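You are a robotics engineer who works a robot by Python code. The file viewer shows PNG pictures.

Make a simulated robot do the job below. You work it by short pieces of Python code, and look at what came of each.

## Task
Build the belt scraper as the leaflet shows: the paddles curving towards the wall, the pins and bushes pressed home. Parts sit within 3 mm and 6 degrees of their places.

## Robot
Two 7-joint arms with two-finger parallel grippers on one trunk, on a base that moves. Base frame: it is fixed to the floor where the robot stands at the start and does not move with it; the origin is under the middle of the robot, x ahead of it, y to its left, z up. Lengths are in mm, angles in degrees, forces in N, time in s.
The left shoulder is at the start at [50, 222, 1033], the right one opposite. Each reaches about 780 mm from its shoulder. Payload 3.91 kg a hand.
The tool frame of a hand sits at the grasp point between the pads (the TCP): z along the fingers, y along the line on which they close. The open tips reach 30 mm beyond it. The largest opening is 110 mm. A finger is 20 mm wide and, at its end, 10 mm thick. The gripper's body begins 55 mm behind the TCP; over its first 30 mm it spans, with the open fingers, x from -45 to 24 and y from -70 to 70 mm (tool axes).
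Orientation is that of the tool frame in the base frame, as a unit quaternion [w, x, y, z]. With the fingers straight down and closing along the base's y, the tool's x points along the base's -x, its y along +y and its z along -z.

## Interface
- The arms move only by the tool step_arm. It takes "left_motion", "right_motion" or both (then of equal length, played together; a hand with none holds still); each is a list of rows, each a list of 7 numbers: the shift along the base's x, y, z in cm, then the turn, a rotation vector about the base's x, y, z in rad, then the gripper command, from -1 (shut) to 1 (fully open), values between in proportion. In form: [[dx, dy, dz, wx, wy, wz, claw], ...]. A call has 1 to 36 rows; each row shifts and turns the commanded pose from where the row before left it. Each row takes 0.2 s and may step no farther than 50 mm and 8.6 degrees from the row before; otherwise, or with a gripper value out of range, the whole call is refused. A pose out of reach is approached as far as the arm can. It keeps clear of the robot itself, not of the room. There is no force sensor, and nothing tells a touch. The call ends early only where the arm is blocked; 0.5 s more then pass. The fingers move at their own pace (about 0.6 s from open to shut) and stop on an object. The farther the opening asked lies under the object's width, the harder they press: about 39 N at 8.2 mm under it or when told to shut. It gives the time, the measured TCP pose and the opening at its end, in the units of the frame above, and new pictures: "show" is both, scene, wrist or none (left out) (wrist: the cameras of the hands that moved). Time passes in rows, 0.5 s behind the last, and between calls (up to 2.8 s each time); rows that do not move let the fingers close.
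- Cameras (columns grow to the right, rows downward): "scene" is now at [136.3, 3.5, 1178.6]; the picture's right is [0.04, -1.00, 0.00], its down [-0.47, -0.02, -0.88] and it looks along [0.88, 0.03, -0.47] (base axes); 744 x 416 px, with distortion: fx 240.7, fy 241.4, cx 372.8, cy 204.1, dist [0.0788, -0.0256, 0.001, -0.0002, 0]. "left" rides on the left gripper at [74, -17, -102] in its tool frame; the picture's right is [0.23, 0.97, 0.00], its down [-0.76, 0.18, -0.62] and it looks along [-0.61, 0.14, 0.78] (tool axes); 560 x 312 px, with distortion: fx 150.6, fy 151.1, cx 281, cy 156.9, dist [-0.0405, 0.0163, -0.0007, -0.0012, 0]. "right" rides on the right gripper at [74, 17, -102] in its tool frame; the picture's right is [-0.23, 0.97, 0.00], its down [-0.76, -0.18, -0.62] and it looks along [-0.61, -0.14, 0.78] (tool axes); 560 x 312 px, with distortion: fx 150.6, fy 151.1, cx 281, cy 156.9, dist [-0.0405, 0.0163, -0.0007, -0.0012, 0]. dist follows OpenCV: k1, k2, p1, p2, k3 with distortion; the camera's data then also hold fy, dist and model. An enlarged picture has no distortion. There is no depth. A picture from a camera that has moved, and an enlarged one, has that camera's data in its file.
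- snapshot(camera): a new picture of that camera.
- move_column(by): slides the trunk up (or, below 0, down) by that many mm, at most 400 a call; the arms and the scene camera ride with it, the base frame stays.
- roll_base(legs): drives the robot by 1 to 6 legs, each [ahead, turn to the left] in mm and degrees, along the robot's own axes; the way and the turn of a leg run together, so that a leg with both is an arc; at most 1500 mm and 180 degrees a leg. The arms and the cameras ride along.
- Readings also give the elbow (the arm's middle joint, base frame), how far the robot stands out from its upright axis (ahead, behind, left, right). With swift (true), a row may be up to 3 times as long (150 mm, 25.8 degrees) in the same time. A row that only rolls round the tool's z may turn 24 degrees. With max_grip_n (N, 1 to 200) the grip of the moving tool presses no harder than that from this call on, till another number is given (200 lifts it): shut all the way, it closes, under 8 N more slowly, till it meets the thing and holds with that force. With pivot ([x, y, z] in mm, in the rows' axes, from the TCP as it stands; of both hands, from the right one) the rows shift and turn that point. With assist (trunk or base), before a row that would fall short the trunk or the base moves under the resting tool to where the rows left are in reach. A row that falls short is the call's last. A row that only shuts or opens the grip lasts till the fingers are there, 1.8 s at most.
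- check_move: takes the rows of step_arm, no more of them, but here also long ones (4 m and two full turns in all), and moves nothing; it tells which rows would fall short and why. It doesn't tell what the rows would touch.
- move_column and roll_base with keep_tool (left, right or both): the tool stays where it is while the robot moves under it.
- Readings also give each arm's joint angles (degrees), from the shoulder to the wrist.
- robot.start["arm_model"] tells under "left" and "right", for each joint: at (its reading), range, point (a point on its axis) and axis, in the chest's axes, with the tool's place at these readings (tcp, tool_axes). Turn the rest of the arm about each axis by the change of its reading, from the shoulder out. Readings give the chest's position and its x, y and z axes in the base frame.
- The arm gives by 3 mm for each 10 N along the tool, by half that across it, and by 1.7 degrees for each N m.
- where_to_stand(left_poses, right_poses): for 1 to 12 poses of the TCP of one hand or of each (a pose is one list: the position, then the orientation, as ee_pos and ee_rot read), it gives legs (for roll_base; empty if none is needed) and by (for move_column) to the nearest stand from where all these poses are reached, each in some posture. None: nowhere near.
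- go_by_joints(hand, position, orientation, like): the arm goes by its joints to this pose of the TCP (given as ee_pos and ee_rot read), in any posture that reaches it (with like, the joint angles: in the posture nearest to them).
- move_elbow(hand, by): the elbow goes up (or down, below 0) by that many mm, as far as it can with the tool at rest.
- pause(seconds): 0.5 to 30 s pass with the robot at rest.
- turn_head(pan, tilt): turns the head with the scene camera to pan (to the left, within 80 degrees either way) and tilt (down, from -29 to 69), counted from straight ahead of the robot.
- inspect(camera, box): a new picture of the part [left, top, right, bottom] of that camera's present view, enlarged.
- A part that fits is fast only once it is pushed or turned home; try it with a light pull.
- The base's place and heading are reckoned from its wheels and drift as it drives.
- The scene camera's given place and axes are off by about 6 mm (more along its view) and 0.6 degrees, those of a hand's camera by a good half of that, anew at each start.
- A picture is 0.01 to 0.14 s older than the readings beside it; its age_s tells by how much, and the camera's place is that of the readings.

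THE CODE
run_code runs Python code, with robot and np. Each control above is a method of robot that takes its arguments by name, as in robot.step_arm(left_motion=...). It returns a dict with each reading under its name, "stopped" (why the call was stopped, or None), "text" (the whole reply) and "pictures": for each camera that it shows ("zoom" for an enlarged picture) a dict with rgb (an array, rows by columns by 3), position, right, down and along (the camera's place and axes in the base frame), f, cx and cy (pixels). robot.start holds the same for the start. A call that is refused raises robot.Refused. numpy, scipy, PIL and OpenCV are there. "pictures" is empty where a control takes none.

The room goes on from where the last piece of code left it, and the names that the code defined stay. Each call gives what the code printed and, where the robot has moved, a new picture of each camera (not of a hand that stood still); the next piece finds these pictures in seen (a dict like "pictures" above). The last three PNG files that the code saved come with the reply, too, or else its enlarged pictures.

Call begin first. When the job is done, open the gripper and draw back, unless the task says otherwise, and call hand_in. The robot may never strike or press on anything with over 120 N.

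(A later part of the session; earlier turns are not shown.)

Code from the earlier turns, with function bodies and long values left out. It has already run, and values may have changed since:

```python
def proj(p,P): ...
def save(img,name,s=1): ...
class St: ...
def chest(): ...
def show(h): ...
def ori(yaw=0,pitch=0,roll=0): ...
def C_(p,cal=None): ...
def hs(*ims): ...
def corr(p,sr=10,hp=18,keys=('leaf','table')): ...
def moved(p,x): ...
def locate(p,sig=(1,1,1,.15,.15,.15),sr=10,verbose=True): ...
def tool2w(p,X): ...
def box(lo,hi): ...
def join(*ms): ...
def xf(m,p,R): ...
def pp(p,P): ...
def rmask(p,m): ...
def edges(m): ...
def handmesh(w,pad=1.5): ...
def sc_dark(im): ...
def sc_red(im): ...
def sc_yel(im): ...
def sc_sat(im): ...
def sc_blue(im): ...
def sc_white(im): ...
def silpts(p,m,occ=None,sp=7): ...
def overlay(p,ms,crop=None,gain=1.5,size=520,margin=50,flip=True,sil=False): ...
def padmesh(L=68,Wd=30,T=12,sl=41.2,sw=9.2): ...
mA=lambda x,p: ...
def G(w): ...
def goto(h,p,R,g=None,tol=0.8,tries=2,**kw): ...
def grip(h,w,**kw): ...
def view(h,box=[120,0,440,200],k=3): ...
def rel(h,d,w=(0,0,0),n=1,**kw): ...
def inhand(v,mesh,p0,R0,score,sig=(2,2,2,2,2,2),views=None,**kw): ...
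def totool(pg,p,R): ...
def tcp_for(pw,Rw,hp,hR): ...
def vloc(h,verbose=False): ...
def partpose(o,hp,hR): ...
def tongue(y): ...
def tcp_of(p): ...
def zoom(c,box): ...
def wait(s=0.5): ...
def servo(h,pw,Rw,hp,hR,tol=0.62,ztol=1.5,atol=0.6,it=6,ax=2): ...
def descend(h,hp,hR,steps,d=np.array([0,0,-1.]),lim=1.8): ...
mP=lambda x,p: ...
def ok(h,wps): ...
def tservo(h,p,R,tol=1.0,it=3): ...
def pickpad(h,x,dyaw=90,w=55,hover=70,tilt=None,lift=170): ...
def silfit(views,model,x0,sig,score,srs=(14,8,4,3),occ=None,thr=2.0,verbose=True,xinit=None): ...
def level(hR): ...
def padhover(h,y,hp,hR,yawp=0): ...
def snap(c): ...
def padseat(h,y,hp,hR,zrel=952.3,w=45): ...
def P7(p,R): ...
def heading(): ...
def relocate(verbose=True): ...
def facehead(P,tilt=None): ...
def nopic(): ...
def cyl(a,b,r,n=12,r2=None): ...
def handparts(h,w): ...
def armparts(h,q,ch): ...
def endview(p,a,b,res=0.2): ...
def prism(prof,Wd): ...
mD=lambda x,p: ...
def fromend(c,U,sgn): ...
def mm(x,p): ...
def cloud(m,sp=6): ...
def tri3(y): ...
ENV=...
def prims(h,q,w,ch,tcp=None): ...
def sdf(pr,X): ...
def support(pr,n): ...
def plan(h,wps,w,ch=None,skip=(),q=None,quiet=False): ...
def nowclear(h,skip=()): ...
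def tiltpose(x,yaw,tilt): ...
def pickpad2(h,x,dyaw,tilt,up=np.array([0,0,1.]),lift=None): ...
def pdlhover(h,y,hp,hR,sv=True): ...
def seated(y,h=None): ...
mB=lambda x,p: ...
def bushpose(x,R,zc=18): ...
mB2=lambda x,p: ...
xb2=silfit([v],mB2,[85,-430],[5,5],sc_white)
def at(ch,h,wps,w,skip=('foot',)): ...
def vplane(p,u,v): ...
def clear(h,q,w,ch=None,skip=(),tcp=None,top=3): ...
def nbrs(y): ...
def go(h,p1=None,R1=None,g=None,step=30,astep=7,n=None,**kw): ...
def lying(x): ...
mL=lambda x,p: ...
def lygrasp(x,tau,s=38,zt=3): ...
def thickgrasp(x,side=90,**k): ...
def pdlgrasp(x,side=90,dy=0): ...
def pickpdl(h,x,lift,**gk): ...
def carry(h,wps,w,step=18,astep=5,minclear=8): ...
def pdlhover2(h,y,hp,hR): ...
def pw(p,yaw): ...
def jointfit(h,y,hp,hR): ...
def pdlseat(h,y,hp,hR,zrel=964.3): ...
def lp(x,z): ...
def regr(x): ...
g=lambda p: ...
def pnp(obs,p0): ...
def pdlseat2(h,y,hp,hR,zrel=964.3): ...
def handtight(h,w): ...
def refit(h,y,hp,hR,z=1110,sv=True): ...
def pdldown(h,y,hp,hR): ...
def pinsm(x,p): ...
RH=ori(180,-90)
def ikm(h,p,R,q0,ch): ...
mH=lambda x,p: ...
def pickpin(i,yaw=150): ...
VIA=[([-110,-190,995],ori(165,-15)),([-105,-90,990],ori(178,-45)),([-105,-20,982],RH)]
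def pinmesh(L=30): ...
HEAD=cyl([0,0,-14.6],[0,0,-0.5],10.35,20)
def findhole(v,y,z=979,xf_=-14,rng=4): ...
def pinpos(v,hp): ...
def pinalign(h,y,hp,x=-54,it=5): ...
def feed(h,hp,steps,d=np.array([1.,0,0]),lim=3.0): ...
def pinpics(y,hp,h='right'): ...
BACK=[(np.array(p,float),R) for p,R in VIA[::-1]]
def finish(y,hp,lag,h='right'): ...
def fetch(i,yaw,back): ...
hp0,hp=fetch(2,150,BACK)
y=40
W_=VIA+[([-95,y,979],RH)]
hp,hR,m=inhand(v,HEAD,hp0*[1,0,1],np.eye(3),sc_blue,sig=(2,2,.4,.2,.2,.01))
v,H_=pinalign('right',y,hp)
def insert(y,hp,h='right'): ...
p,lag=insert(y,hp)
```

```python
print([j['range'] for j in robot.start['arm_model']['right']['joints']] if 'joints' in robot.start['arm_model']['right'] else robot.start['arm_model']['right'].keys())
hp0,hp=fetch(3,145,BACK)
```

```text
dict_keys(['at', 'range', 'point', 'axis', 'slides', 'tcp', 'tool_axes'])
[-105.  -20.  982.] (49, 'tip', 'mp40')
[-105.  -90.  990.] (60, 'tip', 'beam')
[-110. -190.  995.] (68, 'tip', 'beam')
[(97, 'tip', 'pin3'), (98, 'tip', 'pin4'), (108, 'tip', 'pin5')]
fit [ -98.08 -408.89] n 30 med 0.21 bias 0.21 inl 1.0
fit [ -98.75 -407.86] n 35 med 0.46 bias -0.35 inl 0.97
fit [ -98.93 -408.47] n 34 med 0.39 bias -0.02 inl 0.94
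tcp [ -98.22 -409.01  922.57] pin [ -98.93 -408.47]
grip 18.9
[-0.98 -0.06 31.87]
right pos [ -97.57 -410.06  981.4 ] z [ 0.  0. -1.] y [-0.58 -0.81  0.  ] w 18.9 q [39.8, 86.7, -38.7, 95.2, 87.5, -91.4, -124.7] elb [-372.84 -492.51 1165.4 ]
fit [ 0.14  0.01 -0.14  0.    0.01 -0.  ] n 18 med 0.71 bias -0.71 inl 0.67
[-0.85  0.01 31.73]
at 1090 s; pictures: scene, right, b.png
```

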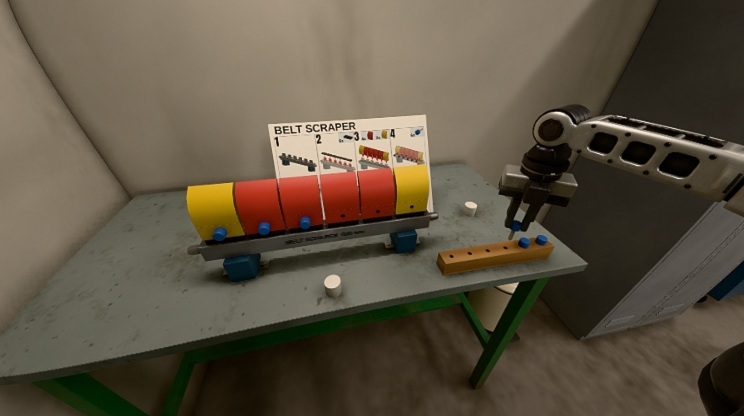

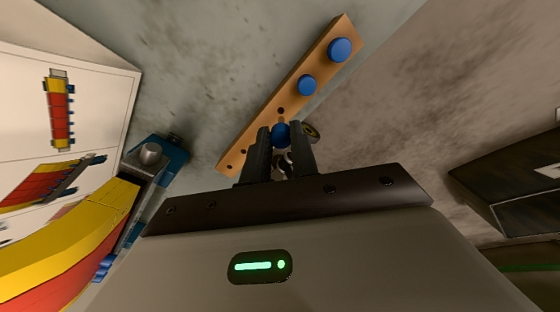

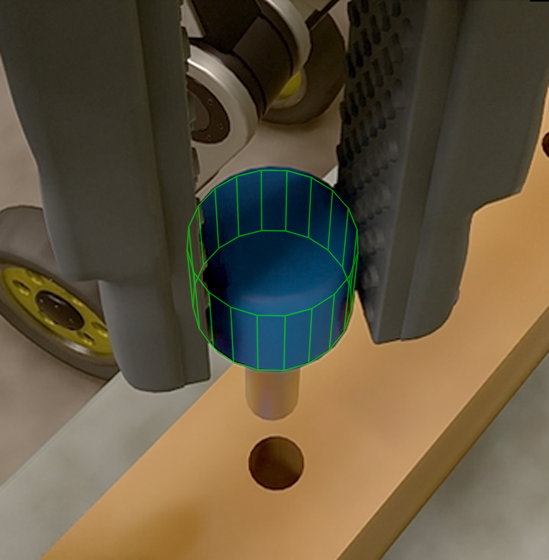

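```python
print(robot.start['arm_model']['right']['range'])
y=-40
W_=VIA+[([-95,y,979],RH)]
assert ok('right',[(np.array(p,float),R) for p,R in W_])
carry('right',W_,19)
wait(); v=view('right',[200,60,360,170],5); hp,hR,m=inhand(v,HEAD,hp0*[1,0,1],np.eye(3),sc_blue,sig=(2,2,.4,.2,.2,.01)); print(hp)
v,H_=pinalign('right',y,hp)
pinpics(y,hp); show('right')
```

```text
[[-66.0, 170.0], [-23.0, 147.0], [-147.0, 147.0], [2.0, 144.0], [-164.0, 164.0], [-115.0, 115.0], [-172.0, 172.0]]
[-110 -190  995] 18.9 [(69, 'tip', 'beam'), (73, 'tip', 'p-200'), (75, 'tip', 'p-120')]
[-105  -90  990] 18.9 [(63, 'tip', 'beam'), (64, 'tip', 'p-120'), (64, 'tip', 'p-40')]
[-105  -20  982] 18.9 [(57, 'tip', 'mp40'), (61, 'tip', 'beam'), (64, 'tip', 'p-40')]
[-95 -40 979] 18.9 [(48, 'tip', 'beam'), (51, 'tip', 'p-40'), (55, 'tip', 'p-120')]
fit [ 0.45 -0.13 -0.11  0.    0.01  0.  ] n 19 med 0.62 bias -0.62 inl 0.58
[-0.54 -0.13 31.77]
 hole [-14.  -39.  977.7] 0.86 4.95 pin [-62.02 -37.73 978.25] a [-0.05 -0.53  0.07]
 hole [-14.  -40.2 977.7] 0.61 4.95 pin [-54.82 -40.9  978.75] a [ 0.02 -0.43  0.01]
 hole [-14.  -41.4 978.4] 0.62 4.95 pin [-53.36 -40.72 978.89] a [ 0.07 -0.49  0.01]
right pos [-85.4  -41.48 980.2 ] z [ 1.    0.   -0.01] y [ 0. -1. -0.] w 18.9 q [49.8, 37.2, -90.9, 120.9, -39.3, -98.3, -85.2] elb [-249.41 -324.13 1018.5 ]
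at 1101 s; pictures: scene, right, a.png
```

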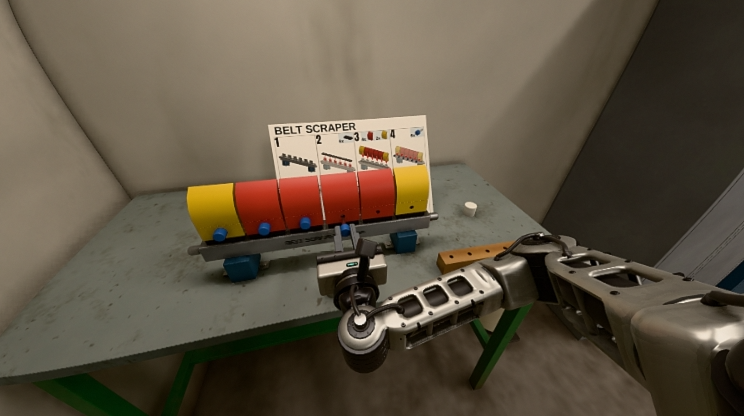

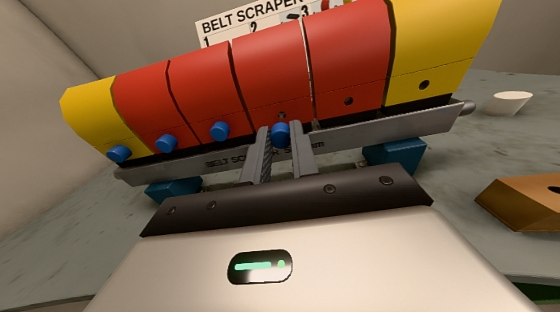

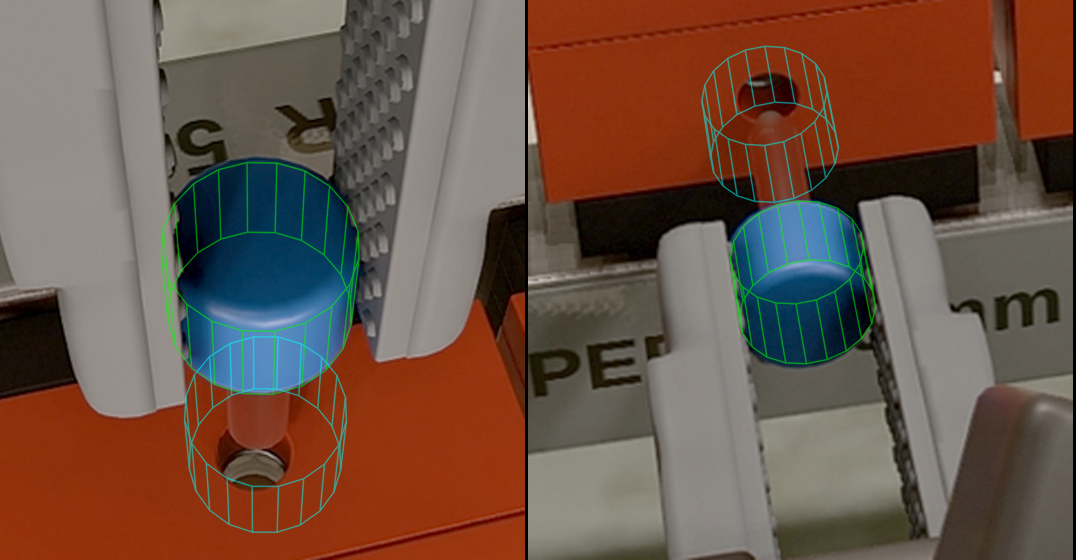

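```python
p,lag=insert(y,hp)
pinpics(y,hp)
```

```text
step 5 [-49.47 -40.29 979.4 ] lag 1.0 w 18.9
 step 3 [-46.97 -39.86 978.35] lag 1.5 w 18.9
 step 3 [-42.51 -40.22 978.84] lag 0.0 w 18.9
 step 3 [-39.58 -40.18 977.99] lag 0.1 w 18.9
 step 4 [-35.27 -41.07 978.13] lag -0.2 w 18.9
 step 4 [-33.24 -40.8  978.63] lag 1.8 w 18.9
 step 3 [-29.97 -41.01 978.77] lag -0.3 w 18.9
 step 3 [-27.27 -40.71 978.6 ] lag 0.3 w 18.9
 step 3 [-27.18 -40.56 978.48] lag 2.9 w 18.9
 step 3 [-23.8  -40.63 978.54] lag -0.3 w 18.9
 step 3 [-20.99 -40.3  978.98] lag 0.2 w 18.9
 step 3 [-16.95 -41.02 978.68] lag -1.0 w 18.9
 step 3 [-14.1  -40.8  978.29] lag 0.2 w 18.9
 step 3 [-13.07 -40.67 977.94] lag 2.0 w 18.9
 step 3 [-13.03 -40.75 977.93] lag 3.0 w 18.9
 step 3 [-12.95 -40.68 977.89] lag 2.9 w 18.9
end [-12.95 -40.68 977.89] lag 9.714914001155282
at 1124 s; pictures: scene, right, a.png
```

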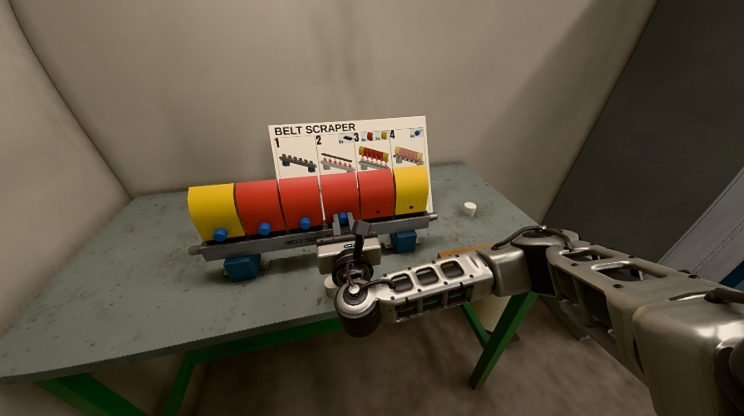

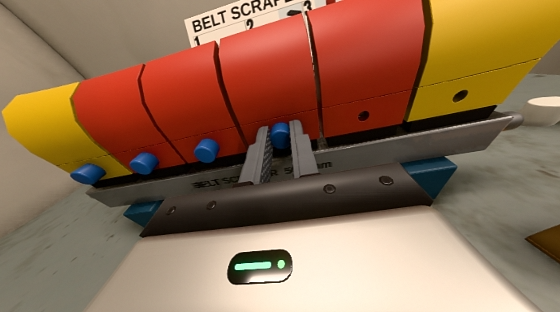

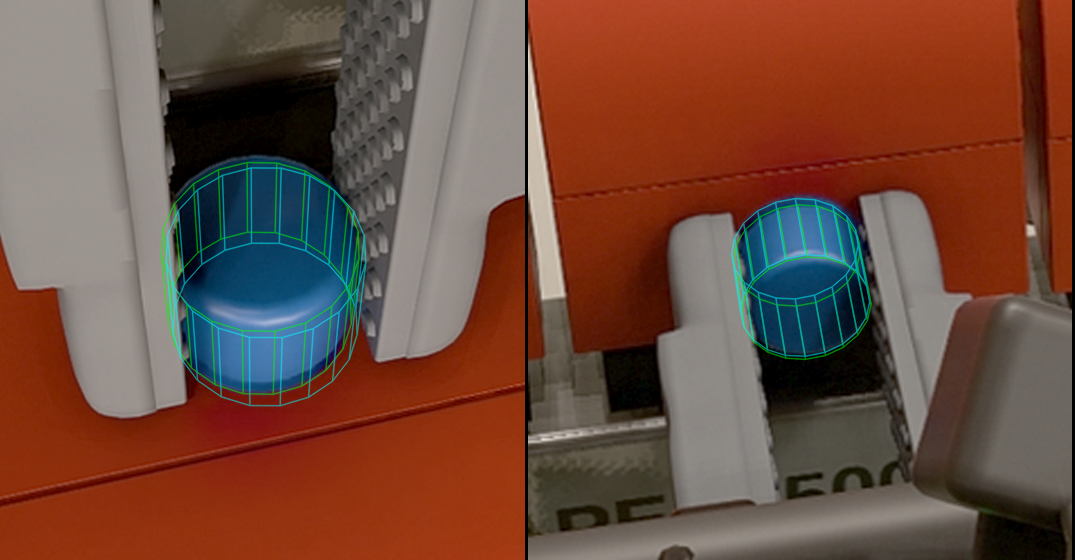

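```python
finish(y,hp,lag); show('right')
for yy in (-120,-200):
    print(yy, ok('right',[(np.array([-95,yy,979.]),RH),(np.array([-40,yy,979.]),RH)]))
```

```text
!! SHORT right [-9.63  0.06  0.  ] [ 0.03 -0.08 -0.03] []
regrip 19.0
 step 4 [-11.67 -40.56 978.57] lag 3.9 w 19.0
 step 4 [-11.65 -40.58 978.58] lag 7.9 w 19.0
!! SHORT right [-8.  0.  0.] [-0.02  0.08  0.18] []
 step 8 [-11.64 -40.61 978.55] lag 8.0 w 19.0
 step 3 [-11.66 -40.67 978.56] lag 11.0 w 19.0
right pos [-92.9  -41.41 980.8 ] z [ 1.    0.   -0.01] y [ 0. -1. -0.] w 35.9 q [49.4, 37.3, -91.2, 122.1, -39.9, -99.2, -85.7] elb [-250.24 -327.22 1016.9 ]
-120 True
-200 True
at 1137 s; pictures: scene, right, a.png
```

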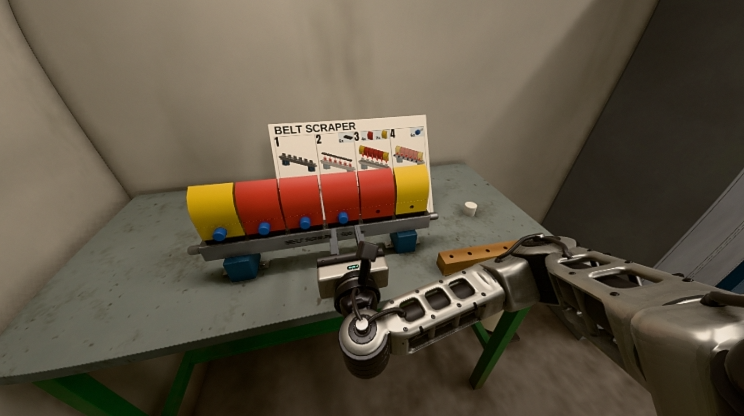

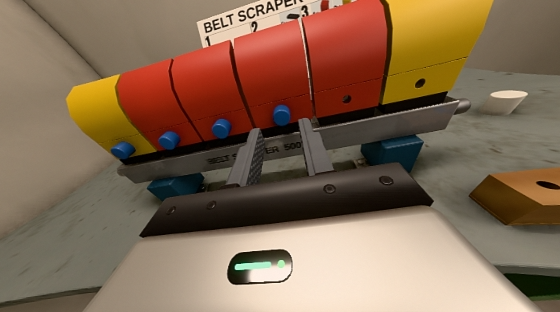

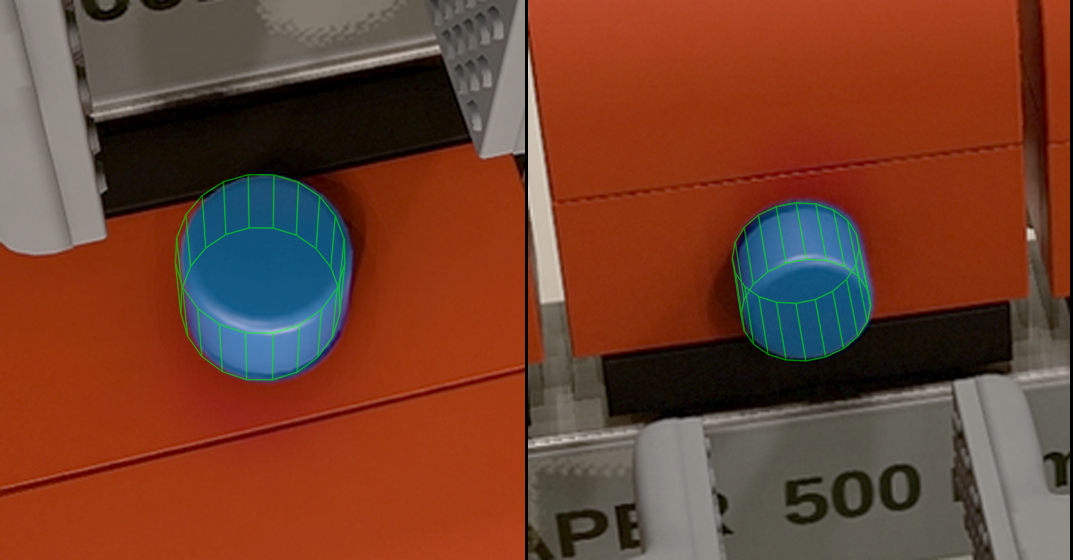

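```python
hp0,hp=fetch(4,140,BACK[1:])
y=-120
W_=[([-110,-220,995],ori(165,-15)),([-105,-150,990],ori(178,-45)),([-98,y,980],RH)]
W_=[(np.array(p,float),R) for p,R in W_]
print(ok('right',W_)); plan('right',W_,19)
```

```text
[-105.  -90.  990.] (50, 'tip', 'mp-40')
[-110. -190.  995.] (69, 'tip', 'beam')
[(93, 'tip', 'pin4'), (94, 'tip', 'pin5'), (108, 'tip', 'rack')]
fit [ -97.85 -452.78] n 33 med 0.24 bias -0.17 inl 1.0
fit [ -99.87 -451.79] n 39 med 0.59 bias -0.4 inl 0.95
fit [ -99.34 -453.73] n 38 med 0.36 bias 0.01 inl 0.92
tcp [-100.83 -453.04  922.11] pin [ -99.34 -453.73]
grip 18.6
[ 1.56 -0.29 31.41]
right pos [ -98.08 -452.9   983.3 ] z [ 0.    0.01 -1.  ] y [-0.64 -0.77 -0.01] w 18.3 q [39.6, 89.9, -40.3, 89.0, 90.1, -89.0, -128.4] elb [-387.5  -494.35 1177.  ]
fit [-0.39  0.1  -0.15 -0.    0.01 -0.  ] n 18 med 0.38 bias -0.38 inl 1.0
[ 1.17  0.1  31.26]
True
[-110. -220.  995.] ik 0.0 [  49.   66.  -42.  123.   67. -102. -106.] elb [-303. -444. 1101.] [(62, 'tip', 'pin5'), (63, 'tip', 'rack'), (140, 'body', 'beam')]
[-105. -150.  990.] ik 0.0 [  45.   59.  -54.  138.   27.  -95. -102.] elb [-294. -423. 1069.] [(61, 'tip', 'beam'), (62, 'tip', 'p-120'), (63, 'tip', 'p-200')]
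[ -98. -120.  980.] ik 0.0 [ 31.  53. -75. 130. -47. -87. -86.] elb [-317. -405. 1013.] [(51, 'tip', 'beam'), (54, 'tip', 'p-120'), (59, 'tip', 'p-200')]
at 1151 s; pictures: scene, right, b.png
```

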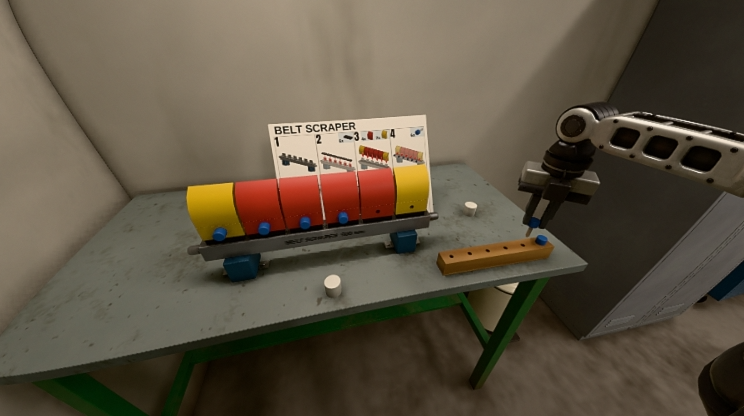

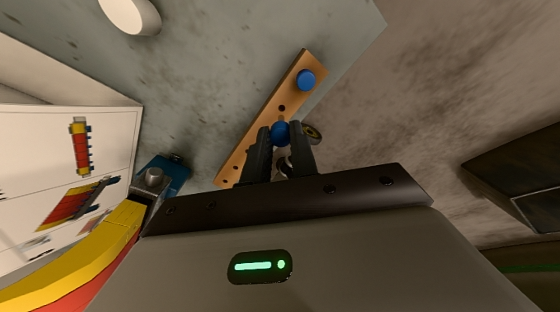

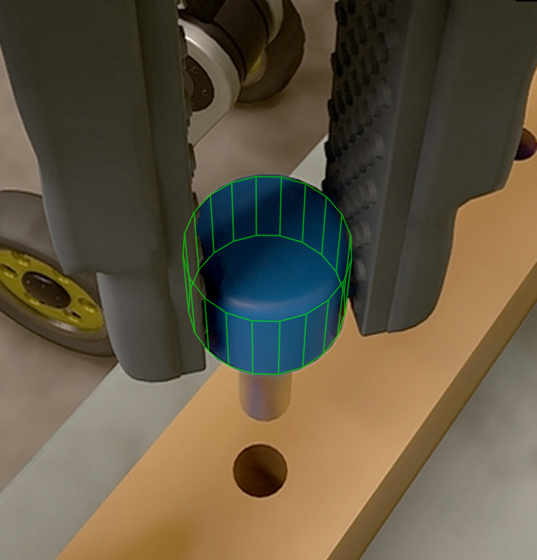

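```python
carry('right',W_,18.5)
wait(); v=view('right',[200,60,360,170],5); hp,hR,m=inhand(v,HEAD,hp0*[1,0,1],np.eye(3),sc_blue,sig=(2,2,.4,.2,.2,.01)); print(hp)
v,H_=pinalign('right',y,hp)
pinpics(y,hp); show('right')
```

```text
[-110. -220.  995.] 18.3 [(71, 'tip', 'beam'), (74, 'cam', 'p-200'), (74, 'tip', 'rack')]
[-105. -150.  990.] 18.3 [(61, 'tip', 'beam'), (62, 'tip', 'p-120'), (63, 'tip', 'p-200')]
[ -98. -120.  980.] 19.0 [(53, 'tip', 'beam'), (56, 'tip', 'p-120'), (60, 'tip', 'p-200')]
fit [-0.09  0.01 -0.18  0.    0.01  0.  ] n 19 med 0.86 bias -0.86 inl 0.68
[ 1.47  0.01 31.23]
 hole [ -14.  -119.4  977.1] 0.87 5.1000000000000005 pin [ -69.21 -119.72  978.6 ] a [ 0.3   0.14 -0.12]
 hole [ -14.  -120.4  977.2] 0.57 4.95 pin [ -54.23 -120.65  978.59] a [ 0.25  0.04 -0.09]
 hole [ -14.  -120.4  978.6] 0.59 5.1000000000000005 pin [ -52.8  -120.81  978.53] a [ 0.28 -0.03 -0.05]
right pos [ -84.45 -121.59  977.1 ] z [1. 0. 0.] y [ 0. -1.  0.] w 19.0 q [34.3, 53.3, -76.8, 127.5, -45.8, -85.5, -83.9] elb [-312.62 -406.12 1020.7 ]
at 1162 s; pictures: scene, right, a.png
```

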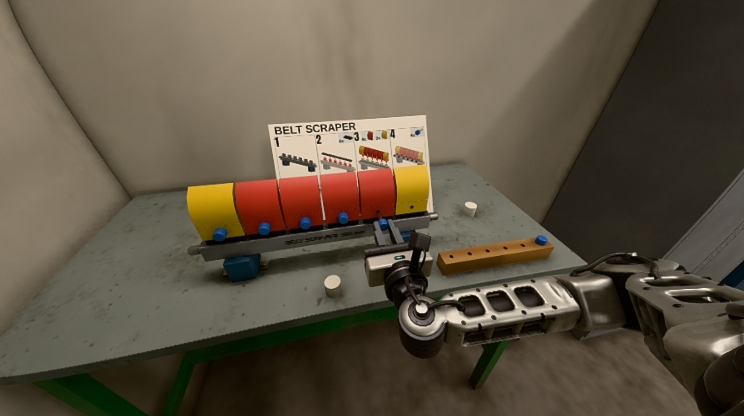

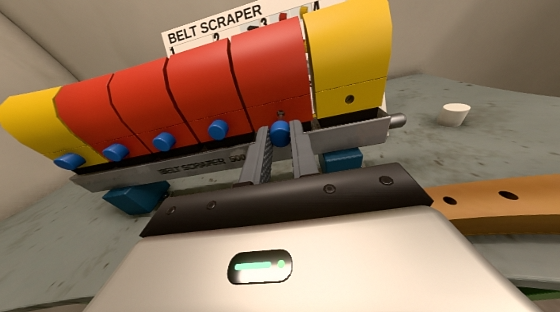

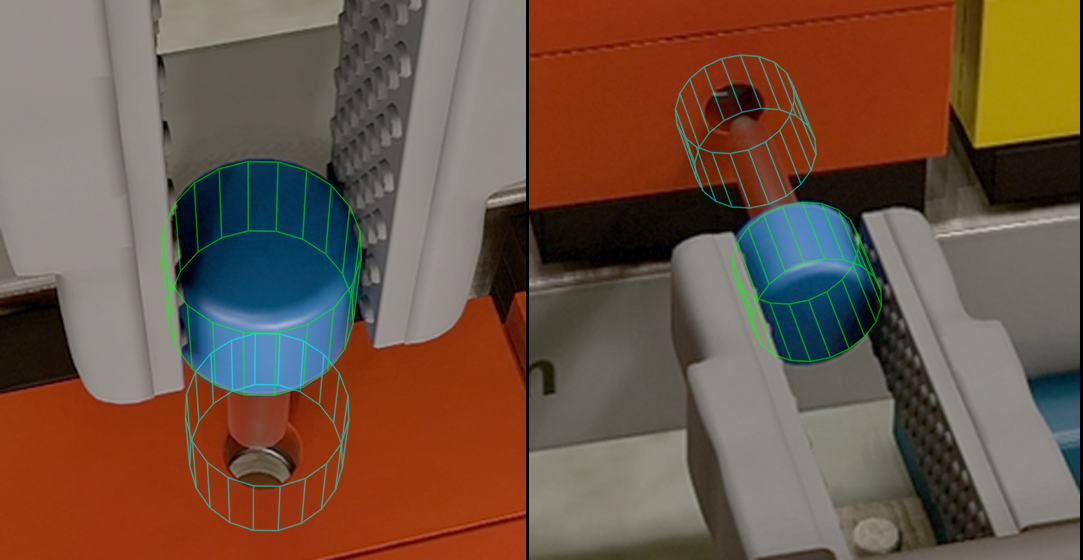

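```python
p,lag=insert(y,hp)
pinpics(y,hp)
```

```text
step 5 [ -47.88 -119.77  978.03] lag -0.0 w 19.0
 step 3 [ -45.23 -120.85  978.12] lag 0.3 w 19.0
 step 3 [ -41.79 -122.11  978.04] lag -0.1 w 19.0
 step 3 [ -39.39 -121.14  978.6 ] lag 0.5 w 19.0
 step 4 [ -36.61 -120.52  977.61] lag 1.7 w 19.0
 step 4 [ -32.4  -121.05  978.  ] lag 1.5 w 19.0
 step 3 [ -31.14 -121.05  978.08] lag 1.7 w 19.0
 step 3 [ -29.36 -120.62  978.69] lag 1.2 w 19.0
 step 3 [ -26.06 -120.66  978.08] lag -0.3 w 19.0
 step 3 [ -21.69 -120.52  978.12] lag -1.3 w 19.0
 step 3 [ -19.69 -121.12  978.23] lag 1.1 w 19.0
 step 3 [ -16.38 -121.03  978.67] lag -0.3 w 19.0
 step 3 [ -14.68 -120.23  978.65] lag 1.3 w 19.0
 step 3 [ -13.69 -120.34  978.7 ] lag 2.2 w 19.0
 step 3 [ -13.61 -120.31  978.81] lag 2.9 w 19.0
end [ -13.61 -120.31  978.81] lag 8.208844502196229
at 1182 s; pictures: scene, right, a.png
```

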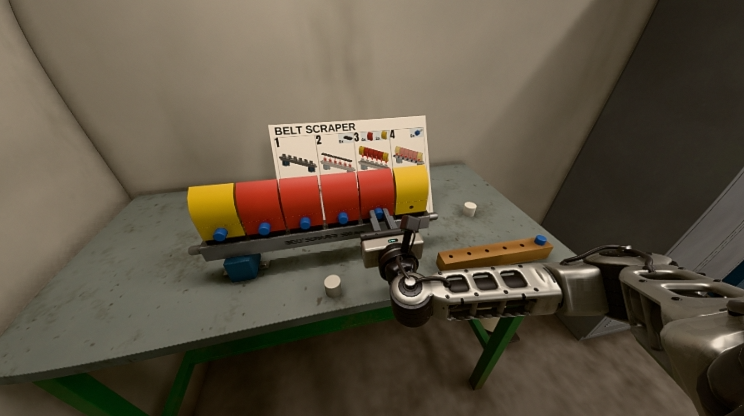

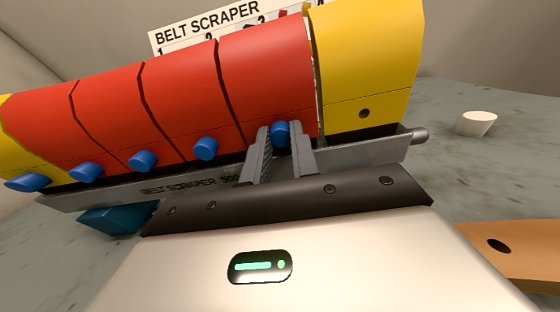

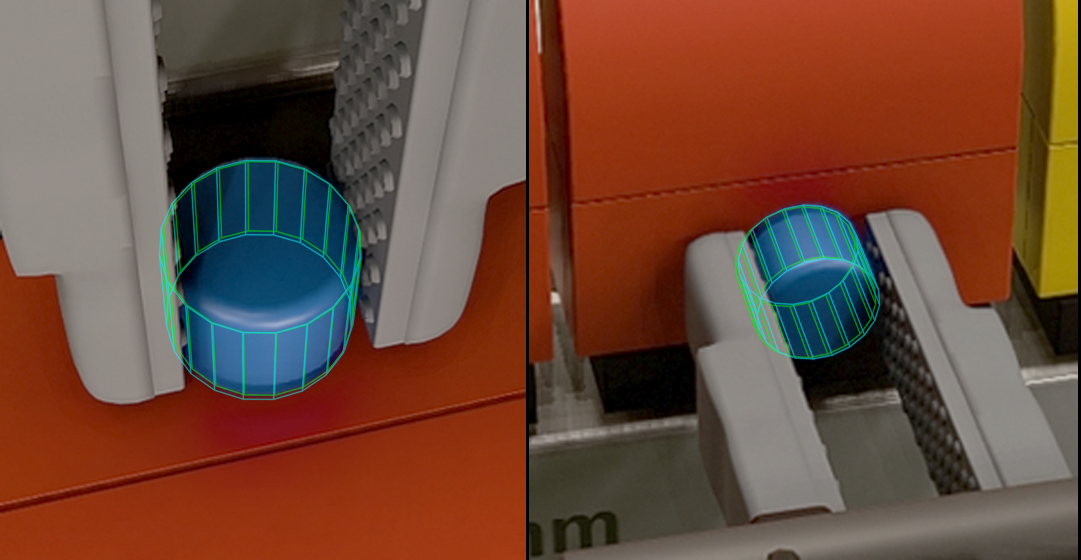

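```python
finish(y,hp,lag+1); show('right')
```

```text
!! SHORT right [-9.21  0.    0.  ] [-0.    0.    0.15] []
regrip 18.9
 step 4 [ -14.07 -121.08  979.04] lag 3.7 w 18.9
 step 4 [ -13.48 -121.41  978.88] lag 7.1 w 18.9
!! SHORT right [-7.98  0.14  0.  ] [-0.03  0.08 -0.18] []
 step 8 [ -13.47 -121.45  978.84] lag 8.0 w 18.9
 step 3 [ -13.52 -121.47  978.8 ] lag 10.9 w 18.9
right pos [ -94.41 -121.72  978.1 ] z [ 1.    0.01 -0.  ] y [ 0.01 -1.    0.  ] w 36.0 q [32.3, 53.6, -76.0, 129.3, -47.1, -86.0, -84.8] elb [-316.45 -409.69 1018.7 ]
at 1195 s; pictures: scene, right, a.png
```

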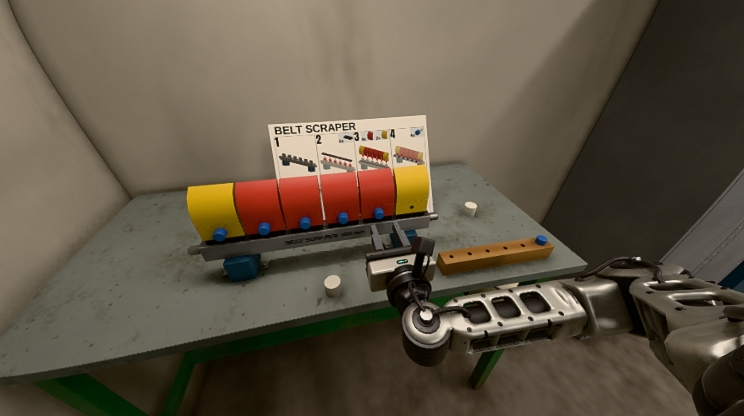

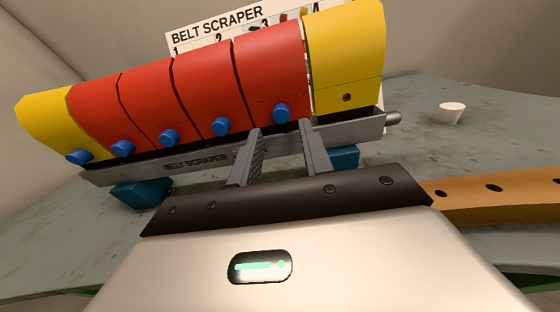

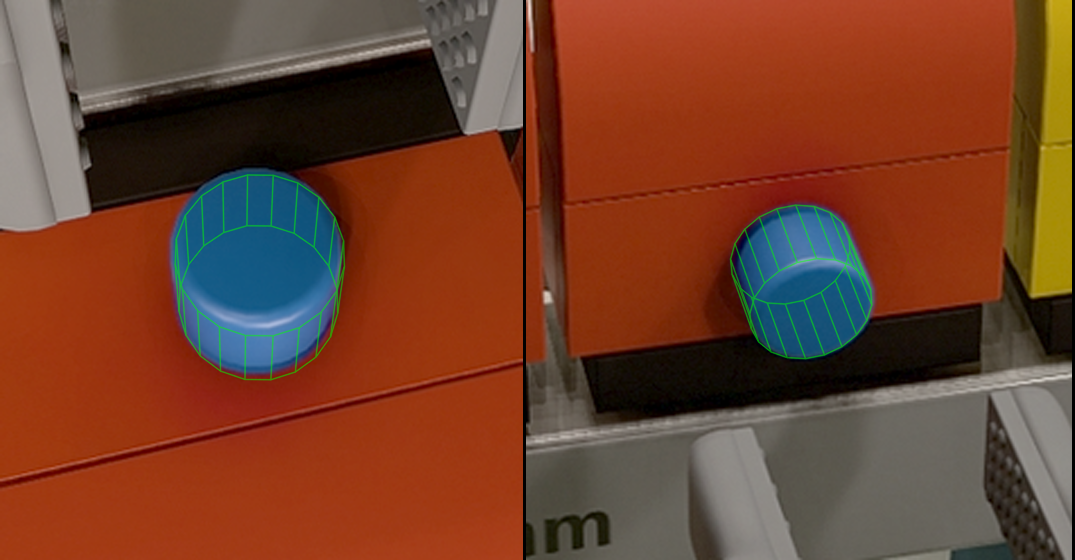

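```python
hp0,hp=fetch(5,135,W_[::-1][1:])
y=-200
W_=[([-110,-260,1000],ori(165,-15)),([-105,-200,990],ori(178,-45)),([-98,y,980],RH)]
W_=[(np.array(p,float),R) for p,R in W_]
print(ok('right',W_)); plan('right',W_,19)
```

```text
[-105. -150.  990.] (46, 'tip', 'mp-120')
[-110. -220.  995.] (68, 'tip', 'beam')
[(93, 'tip', 'pin5'), (108, 'tip', 'rack'), (200, 'tip', 'bush2')]
fit [ -99.34 -498.86] n 31 med 0.33 bias -0.14 inl 1.0
fit [ -99.46 -497.57] n 35 med 0.41 bias -0.04 inl 1.0
fit [ -99.42 -498.  ] n 36 med 0.44 bias -0.07 inl 0.97
tcp [ -99.21 -498.44  922.48] pin [ -99.42 -498.  ]
grip 19.1
[-0.31 -0.11 31.79]
right pos [ -97.46 -499.99  980.8 ] z [-0.  0. -1.] y [-0.71 -0.71 -0.  ] w 19.1 q [40.0, 90.0, -41.2, 79.9, 90.5, -89.0, -132.4] elb [-388.63 -495.18 1179.2 ]
fit [ 0.23 -0.1  -0.11 -0.    0.01 -0.  ] n 19 med 0.73 bias -0.73 inl 0.58
[-0.08 -0.1  31.67]
True
[-110. -260. 1000.] ik 0.0 [  46.   75.  -40.  123.   71.  -96. -112.] elb [-334. -468. 1127.] [(62, 'tip', 'rack'), (165, 'tip', 'bush2'), (167, 'body', 'beam')]
[-105. -200.  990.] ik 0.0 [  37.   73.  -47.  140.   31.  -83. -103.] elb [-338. -466. 1106.] [(61, 'tip', 'beam'), (62, 'tip', 'p-200'), (66, 'tip', 'p-120')]
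[ -98. -200.  980.] ik 0.0 [ 16.  69. -61. 133. -49. -76. -75.] elb [-369. -464. 1064.] [(51, 'tip', 'beam'), (54, 'tip', 'p-200'), (57, 'body', 'rack')]
at 1210 s; pictures: scene, right, b.png
```

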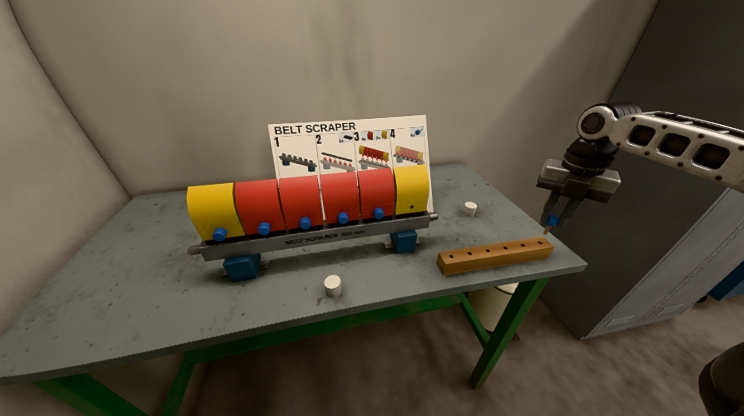

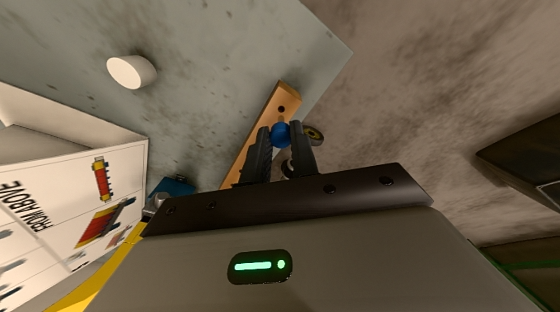

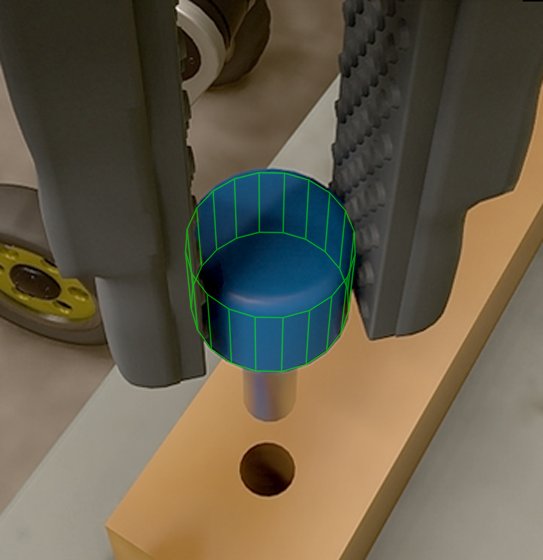

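```python
carry('right',W_,19)
wait(); v=view('right',[200,60,360,170],5); hp,hR,m=inhand(v,HEAD,hp0*[1,0,1],np.eye(3),sc_blue,sig=(2,2,.4,.2,.2,.01)); print(hp)
v,H_=pinalign('right',y,hp)
pinpics(y,hp); show('right')
```

```text
[-110. -260. 1000.] 19.1 [(75, 'tip', 'beam'), (77, 'tip', 'p-200'), (80, 'tip', 'rack')]
[-105. -200.  990.] 19.1 [(60, 'tip', 'beam'), (62, 'tip', 'p-200'), (67, 'tip', 'p-120')]
[ -98. -200.  980.] 19.1 [(53, 'tip', 'beam'), (55, 'tip', 'p-200'), (58, 'body', 'rack')]
fit [ 0.5  -0.19 -0.11  0.    0.01 -0.  ] n 19 med 1.69 bias -1.69 inl 0.47
[ 0.19 -0.19 31.68]
 hole [ -14.  -201.2  978.6] 1.01 4.95 pin [ -68.36 -199.7   980.29] a [-0.11 -0.23  0.43]
 hole [ -14.  -200.7  978.6] 0.71 4.95 pin [ -52.2  -201.21  977.85] a [-0.21 -0.18  0.26]
 hole [ -14.  -201.1  978.3] 0.7 5.1000000000000005 pin [ -53.69 -200.53  979.49] a [-0.04 -0.26  0.24]
 hole [ -14.  -201.   978.3] 0.71 5.1000000000000005 pin [ -53.77 -200.44  979.36] a [-0.04 -0.28  0.24]
 hole [ -14.  -200.2  977.6] 0.73 5.1000000000000005 pin [ -53.05 -199.57  977.3 ] a [ 0.   -0.3   0.28]
 hole [ -14.  -200.2  977.7] 0.73 5.1000000000000005 pin [ -53.04 -199.57  977.42] a [-0.   -0.29  0.29]
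right pos [ -84.83 -199.71  977.9 ] z [ 1.   -0.   -0.01] y [-0. -1. -0.] w 19.1 q [19.7, 68.9, -62.8, 130.8, -47.1, -75.1, -74.8] elb [-359.91 -461.15 1067.6 ]
at 1224 s; pictures: scene, right, a.png
```

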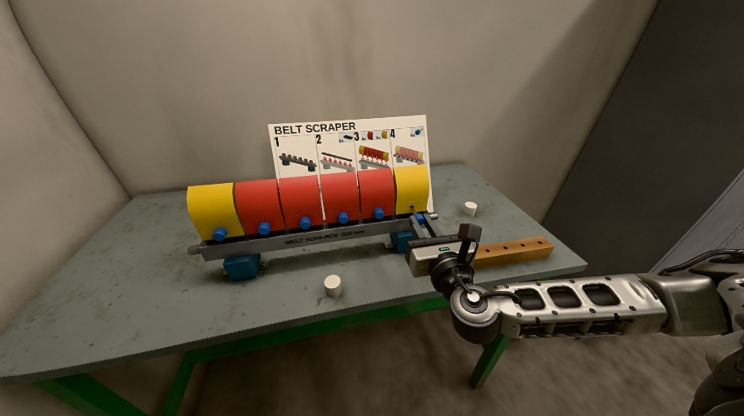

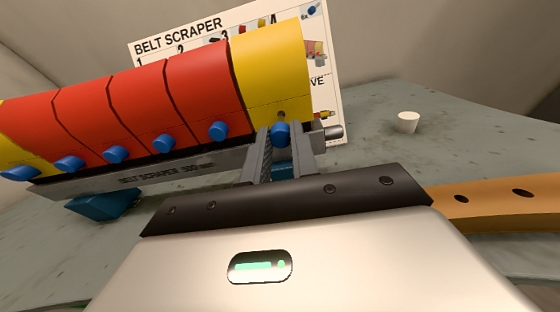

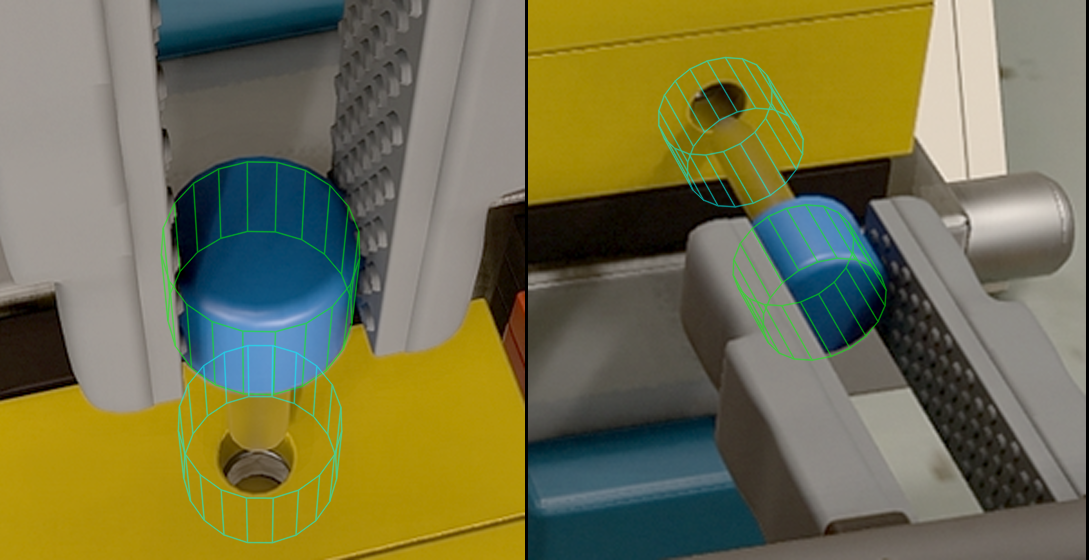

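```python
p,lag=insert(y,hp)
pinpics(y,hp)
```

```text
step 5 [ -47.66 -200.02  977.81] lag -0.4 w 19.1
 step 3 [ -45.73 -199.8   977.24] lag 0.7 w 19.1
 step 3 [ -40.59 -200.44  978.81] lag -1.5 w 19.1
 step 3 [ -37.93 -200.81  978.75] lag -1.1 w 19.1
 step 4 [ -35.57 -200.19  978.18] lag 0.5 w 19.1
 step 4 [ -31.26 -199.74  978.81] lag 0.2 w 19.1
 step 3 [ -28.74 -200.53  978.84] lag 0.5 w 19.1
 step 3 [ -28.35 -200.58  978.33] lag 2.6 w 19.1
 step 3 [ -26.77 -200.01  977.96] lag 1.4 w 19.1
 step 3 [ -22.08 -201.02  978.13] lag -1.7 w 19.1
 step 3 [ -19.3  -201.2   977.87] lag 0.2 w 19.1
 step 3 [ -15.74 -200.37  978.71] lag -0.6 w 19.1
 step 3 [ -13.29 -199.99  978.59] lag 0.6 w 19.1
 step 3 [ -13.15 -200.02  978.63] lag 2.9 w 19.1
 step 3 [ -13.1  -199.99  978.63] lag 3.0 w 19.0
end [ -13.1  -199.99  978.63] lag 8.838582733311206
at 1244 s; pictures: scene, right, a.png
```

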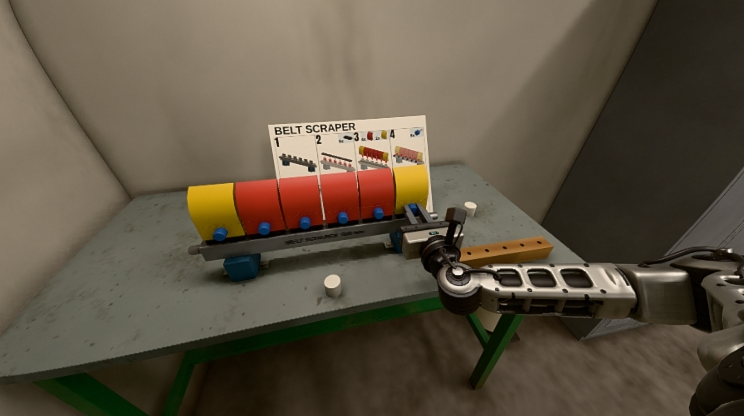

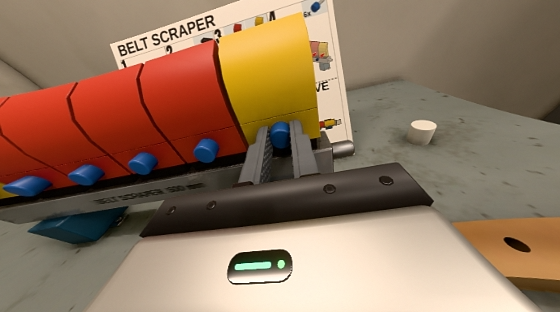

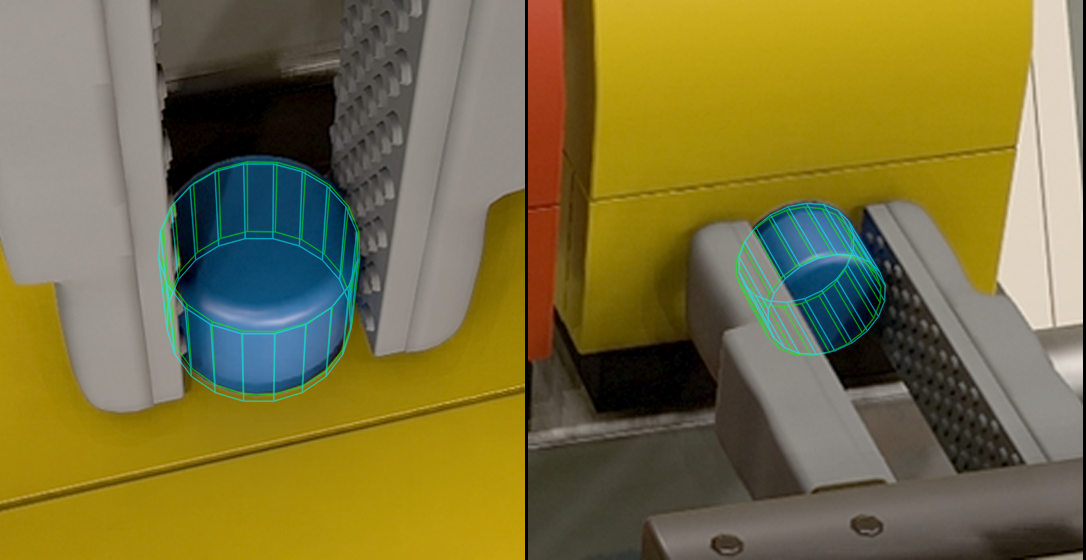

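```python
finish(y,hp,lag); show('right')
```

```text
!! SHORT right [-8.82  0.14  0.  ] [ 0.03  0.18 -0.08] []
regrip 19.0
 step 4 [ -11.64 -201.83  979.  ] lag 4.0 w 19.0
 step 4 [ -11.58 -201.77  979.04] lag 7.9 w 19.0
!! SHORT right [-7.98  0.14  0.1 ] [-0.15  0.21 -0.26] []
 step 8 [ -12.12 -201.38  977.78] lag 7.5 w 19.0
 step 3 [ -12.16 -201.39  977.84] lag 10.4 w 19.0
right pos [ -94.47 -201.96  978.6 ] z [ 1.   -0.01 -0.  ] y [-0.01 -1.   -0.  ] w 36.0 q [19.6, 69.9, -64.4, 132.4, -48.2, -76.7, -74.2] elb [-363.6  -466.09 1065.6 ]
at 1257 s; pictures: scene, right, a.png
```

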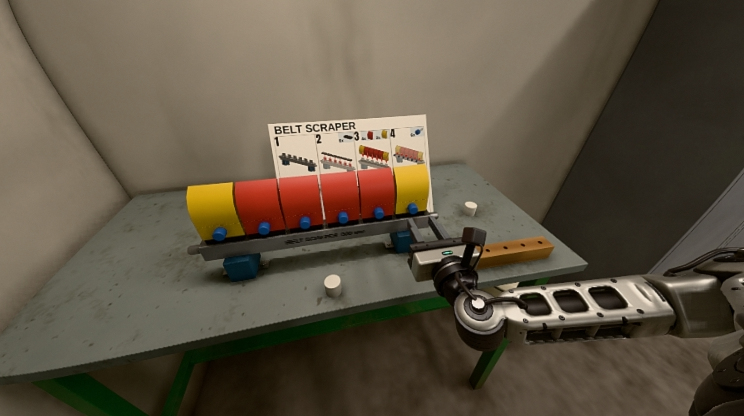

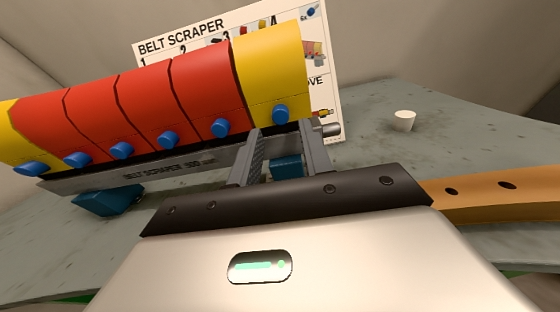

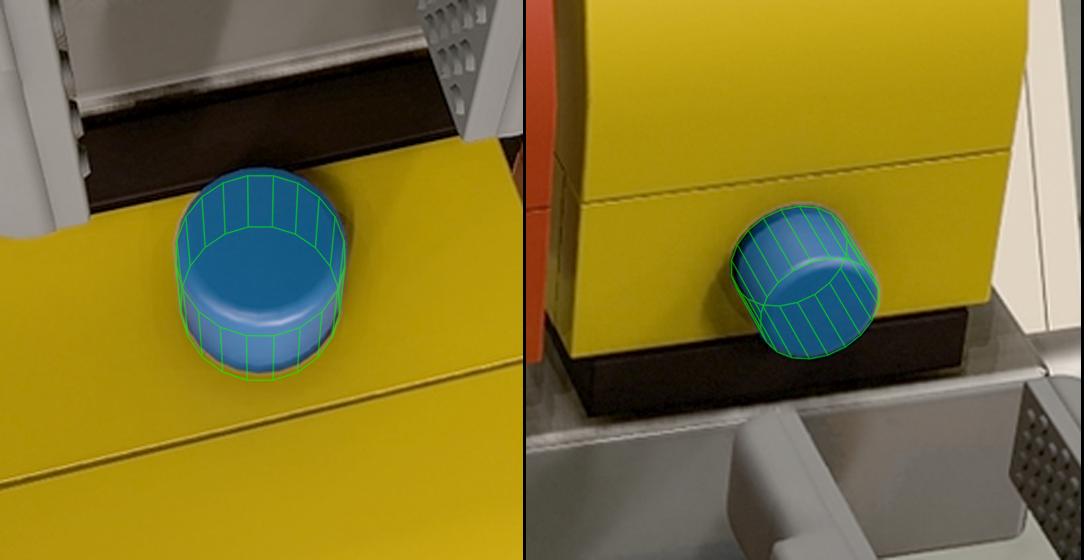

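```python
s=C_(snap('scene')); ims=[]
for yy in (262,-262):
    c=proj(s,[0,yy,931])[0]; v=view('scene',[c[0]-25,c[1]-20,c[0]+25,c[1]+20],6); sg=np.sign(yy)
    ims.append(overlay(v,[cyl([0,249*sg,931.5],[0,274*sg,931.5],10,20)],size=560,margin=90))
save(hs(*ims),'a.png')
```

```text
at 1257 s; pictures: a.png
```

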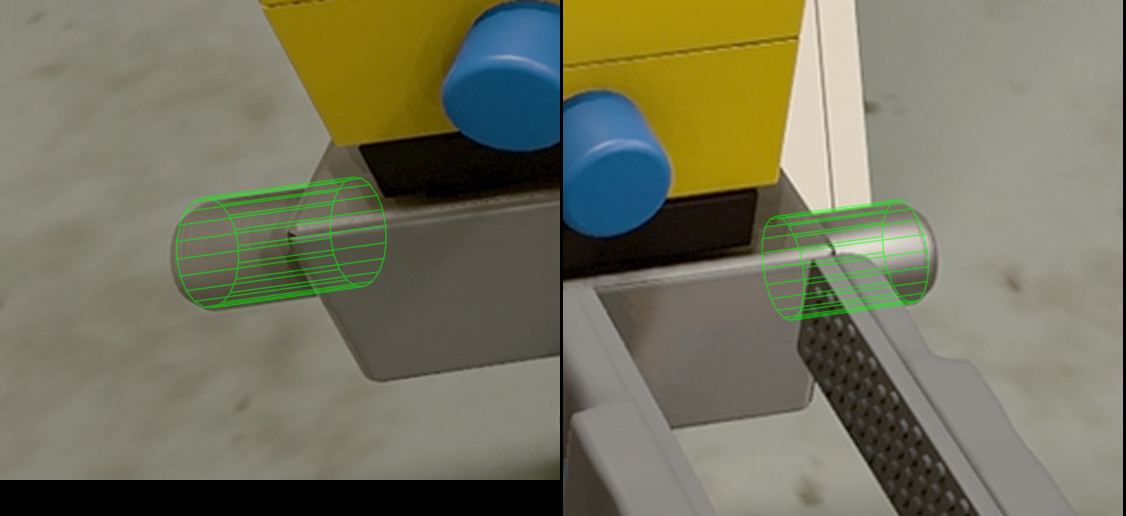

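```python
print(xb2, ENV.keys()); show('left'); print(chest(),heading()); nopic()
```

```text
[  84.05 -430.16] dict_keys(['leaf', 'beam', 'bush1', 'bush2', 'rack', 'foot', 'p-40', 'p-200', 'p40', 'p-120', 'p120', 'p200', 'mp0', 'mp120', 'mp40', 'mp-40', 'mp-120', 'mp-200'])
left pos [-243.81  312.25 1168.1 ] z [ 0.  0. -1.] y [-0.69  0.72  0.  ] w 52.5 q [118.6, 54.4, -90.3, 107.0, -66.8, 106.6, -92.6] elb [-457.65  487.52 1269.3 ]
(array([-568.51,   -1.71, 1177.7 ]), array([[ 0.98, -0.22,  0.  ],
       [ 0.22,  0.98,  0.  ],
       [ 0.  ,  0.  ,  1.  ]])) 12.69778506601724
at 1257 s; pictures: n.png
```

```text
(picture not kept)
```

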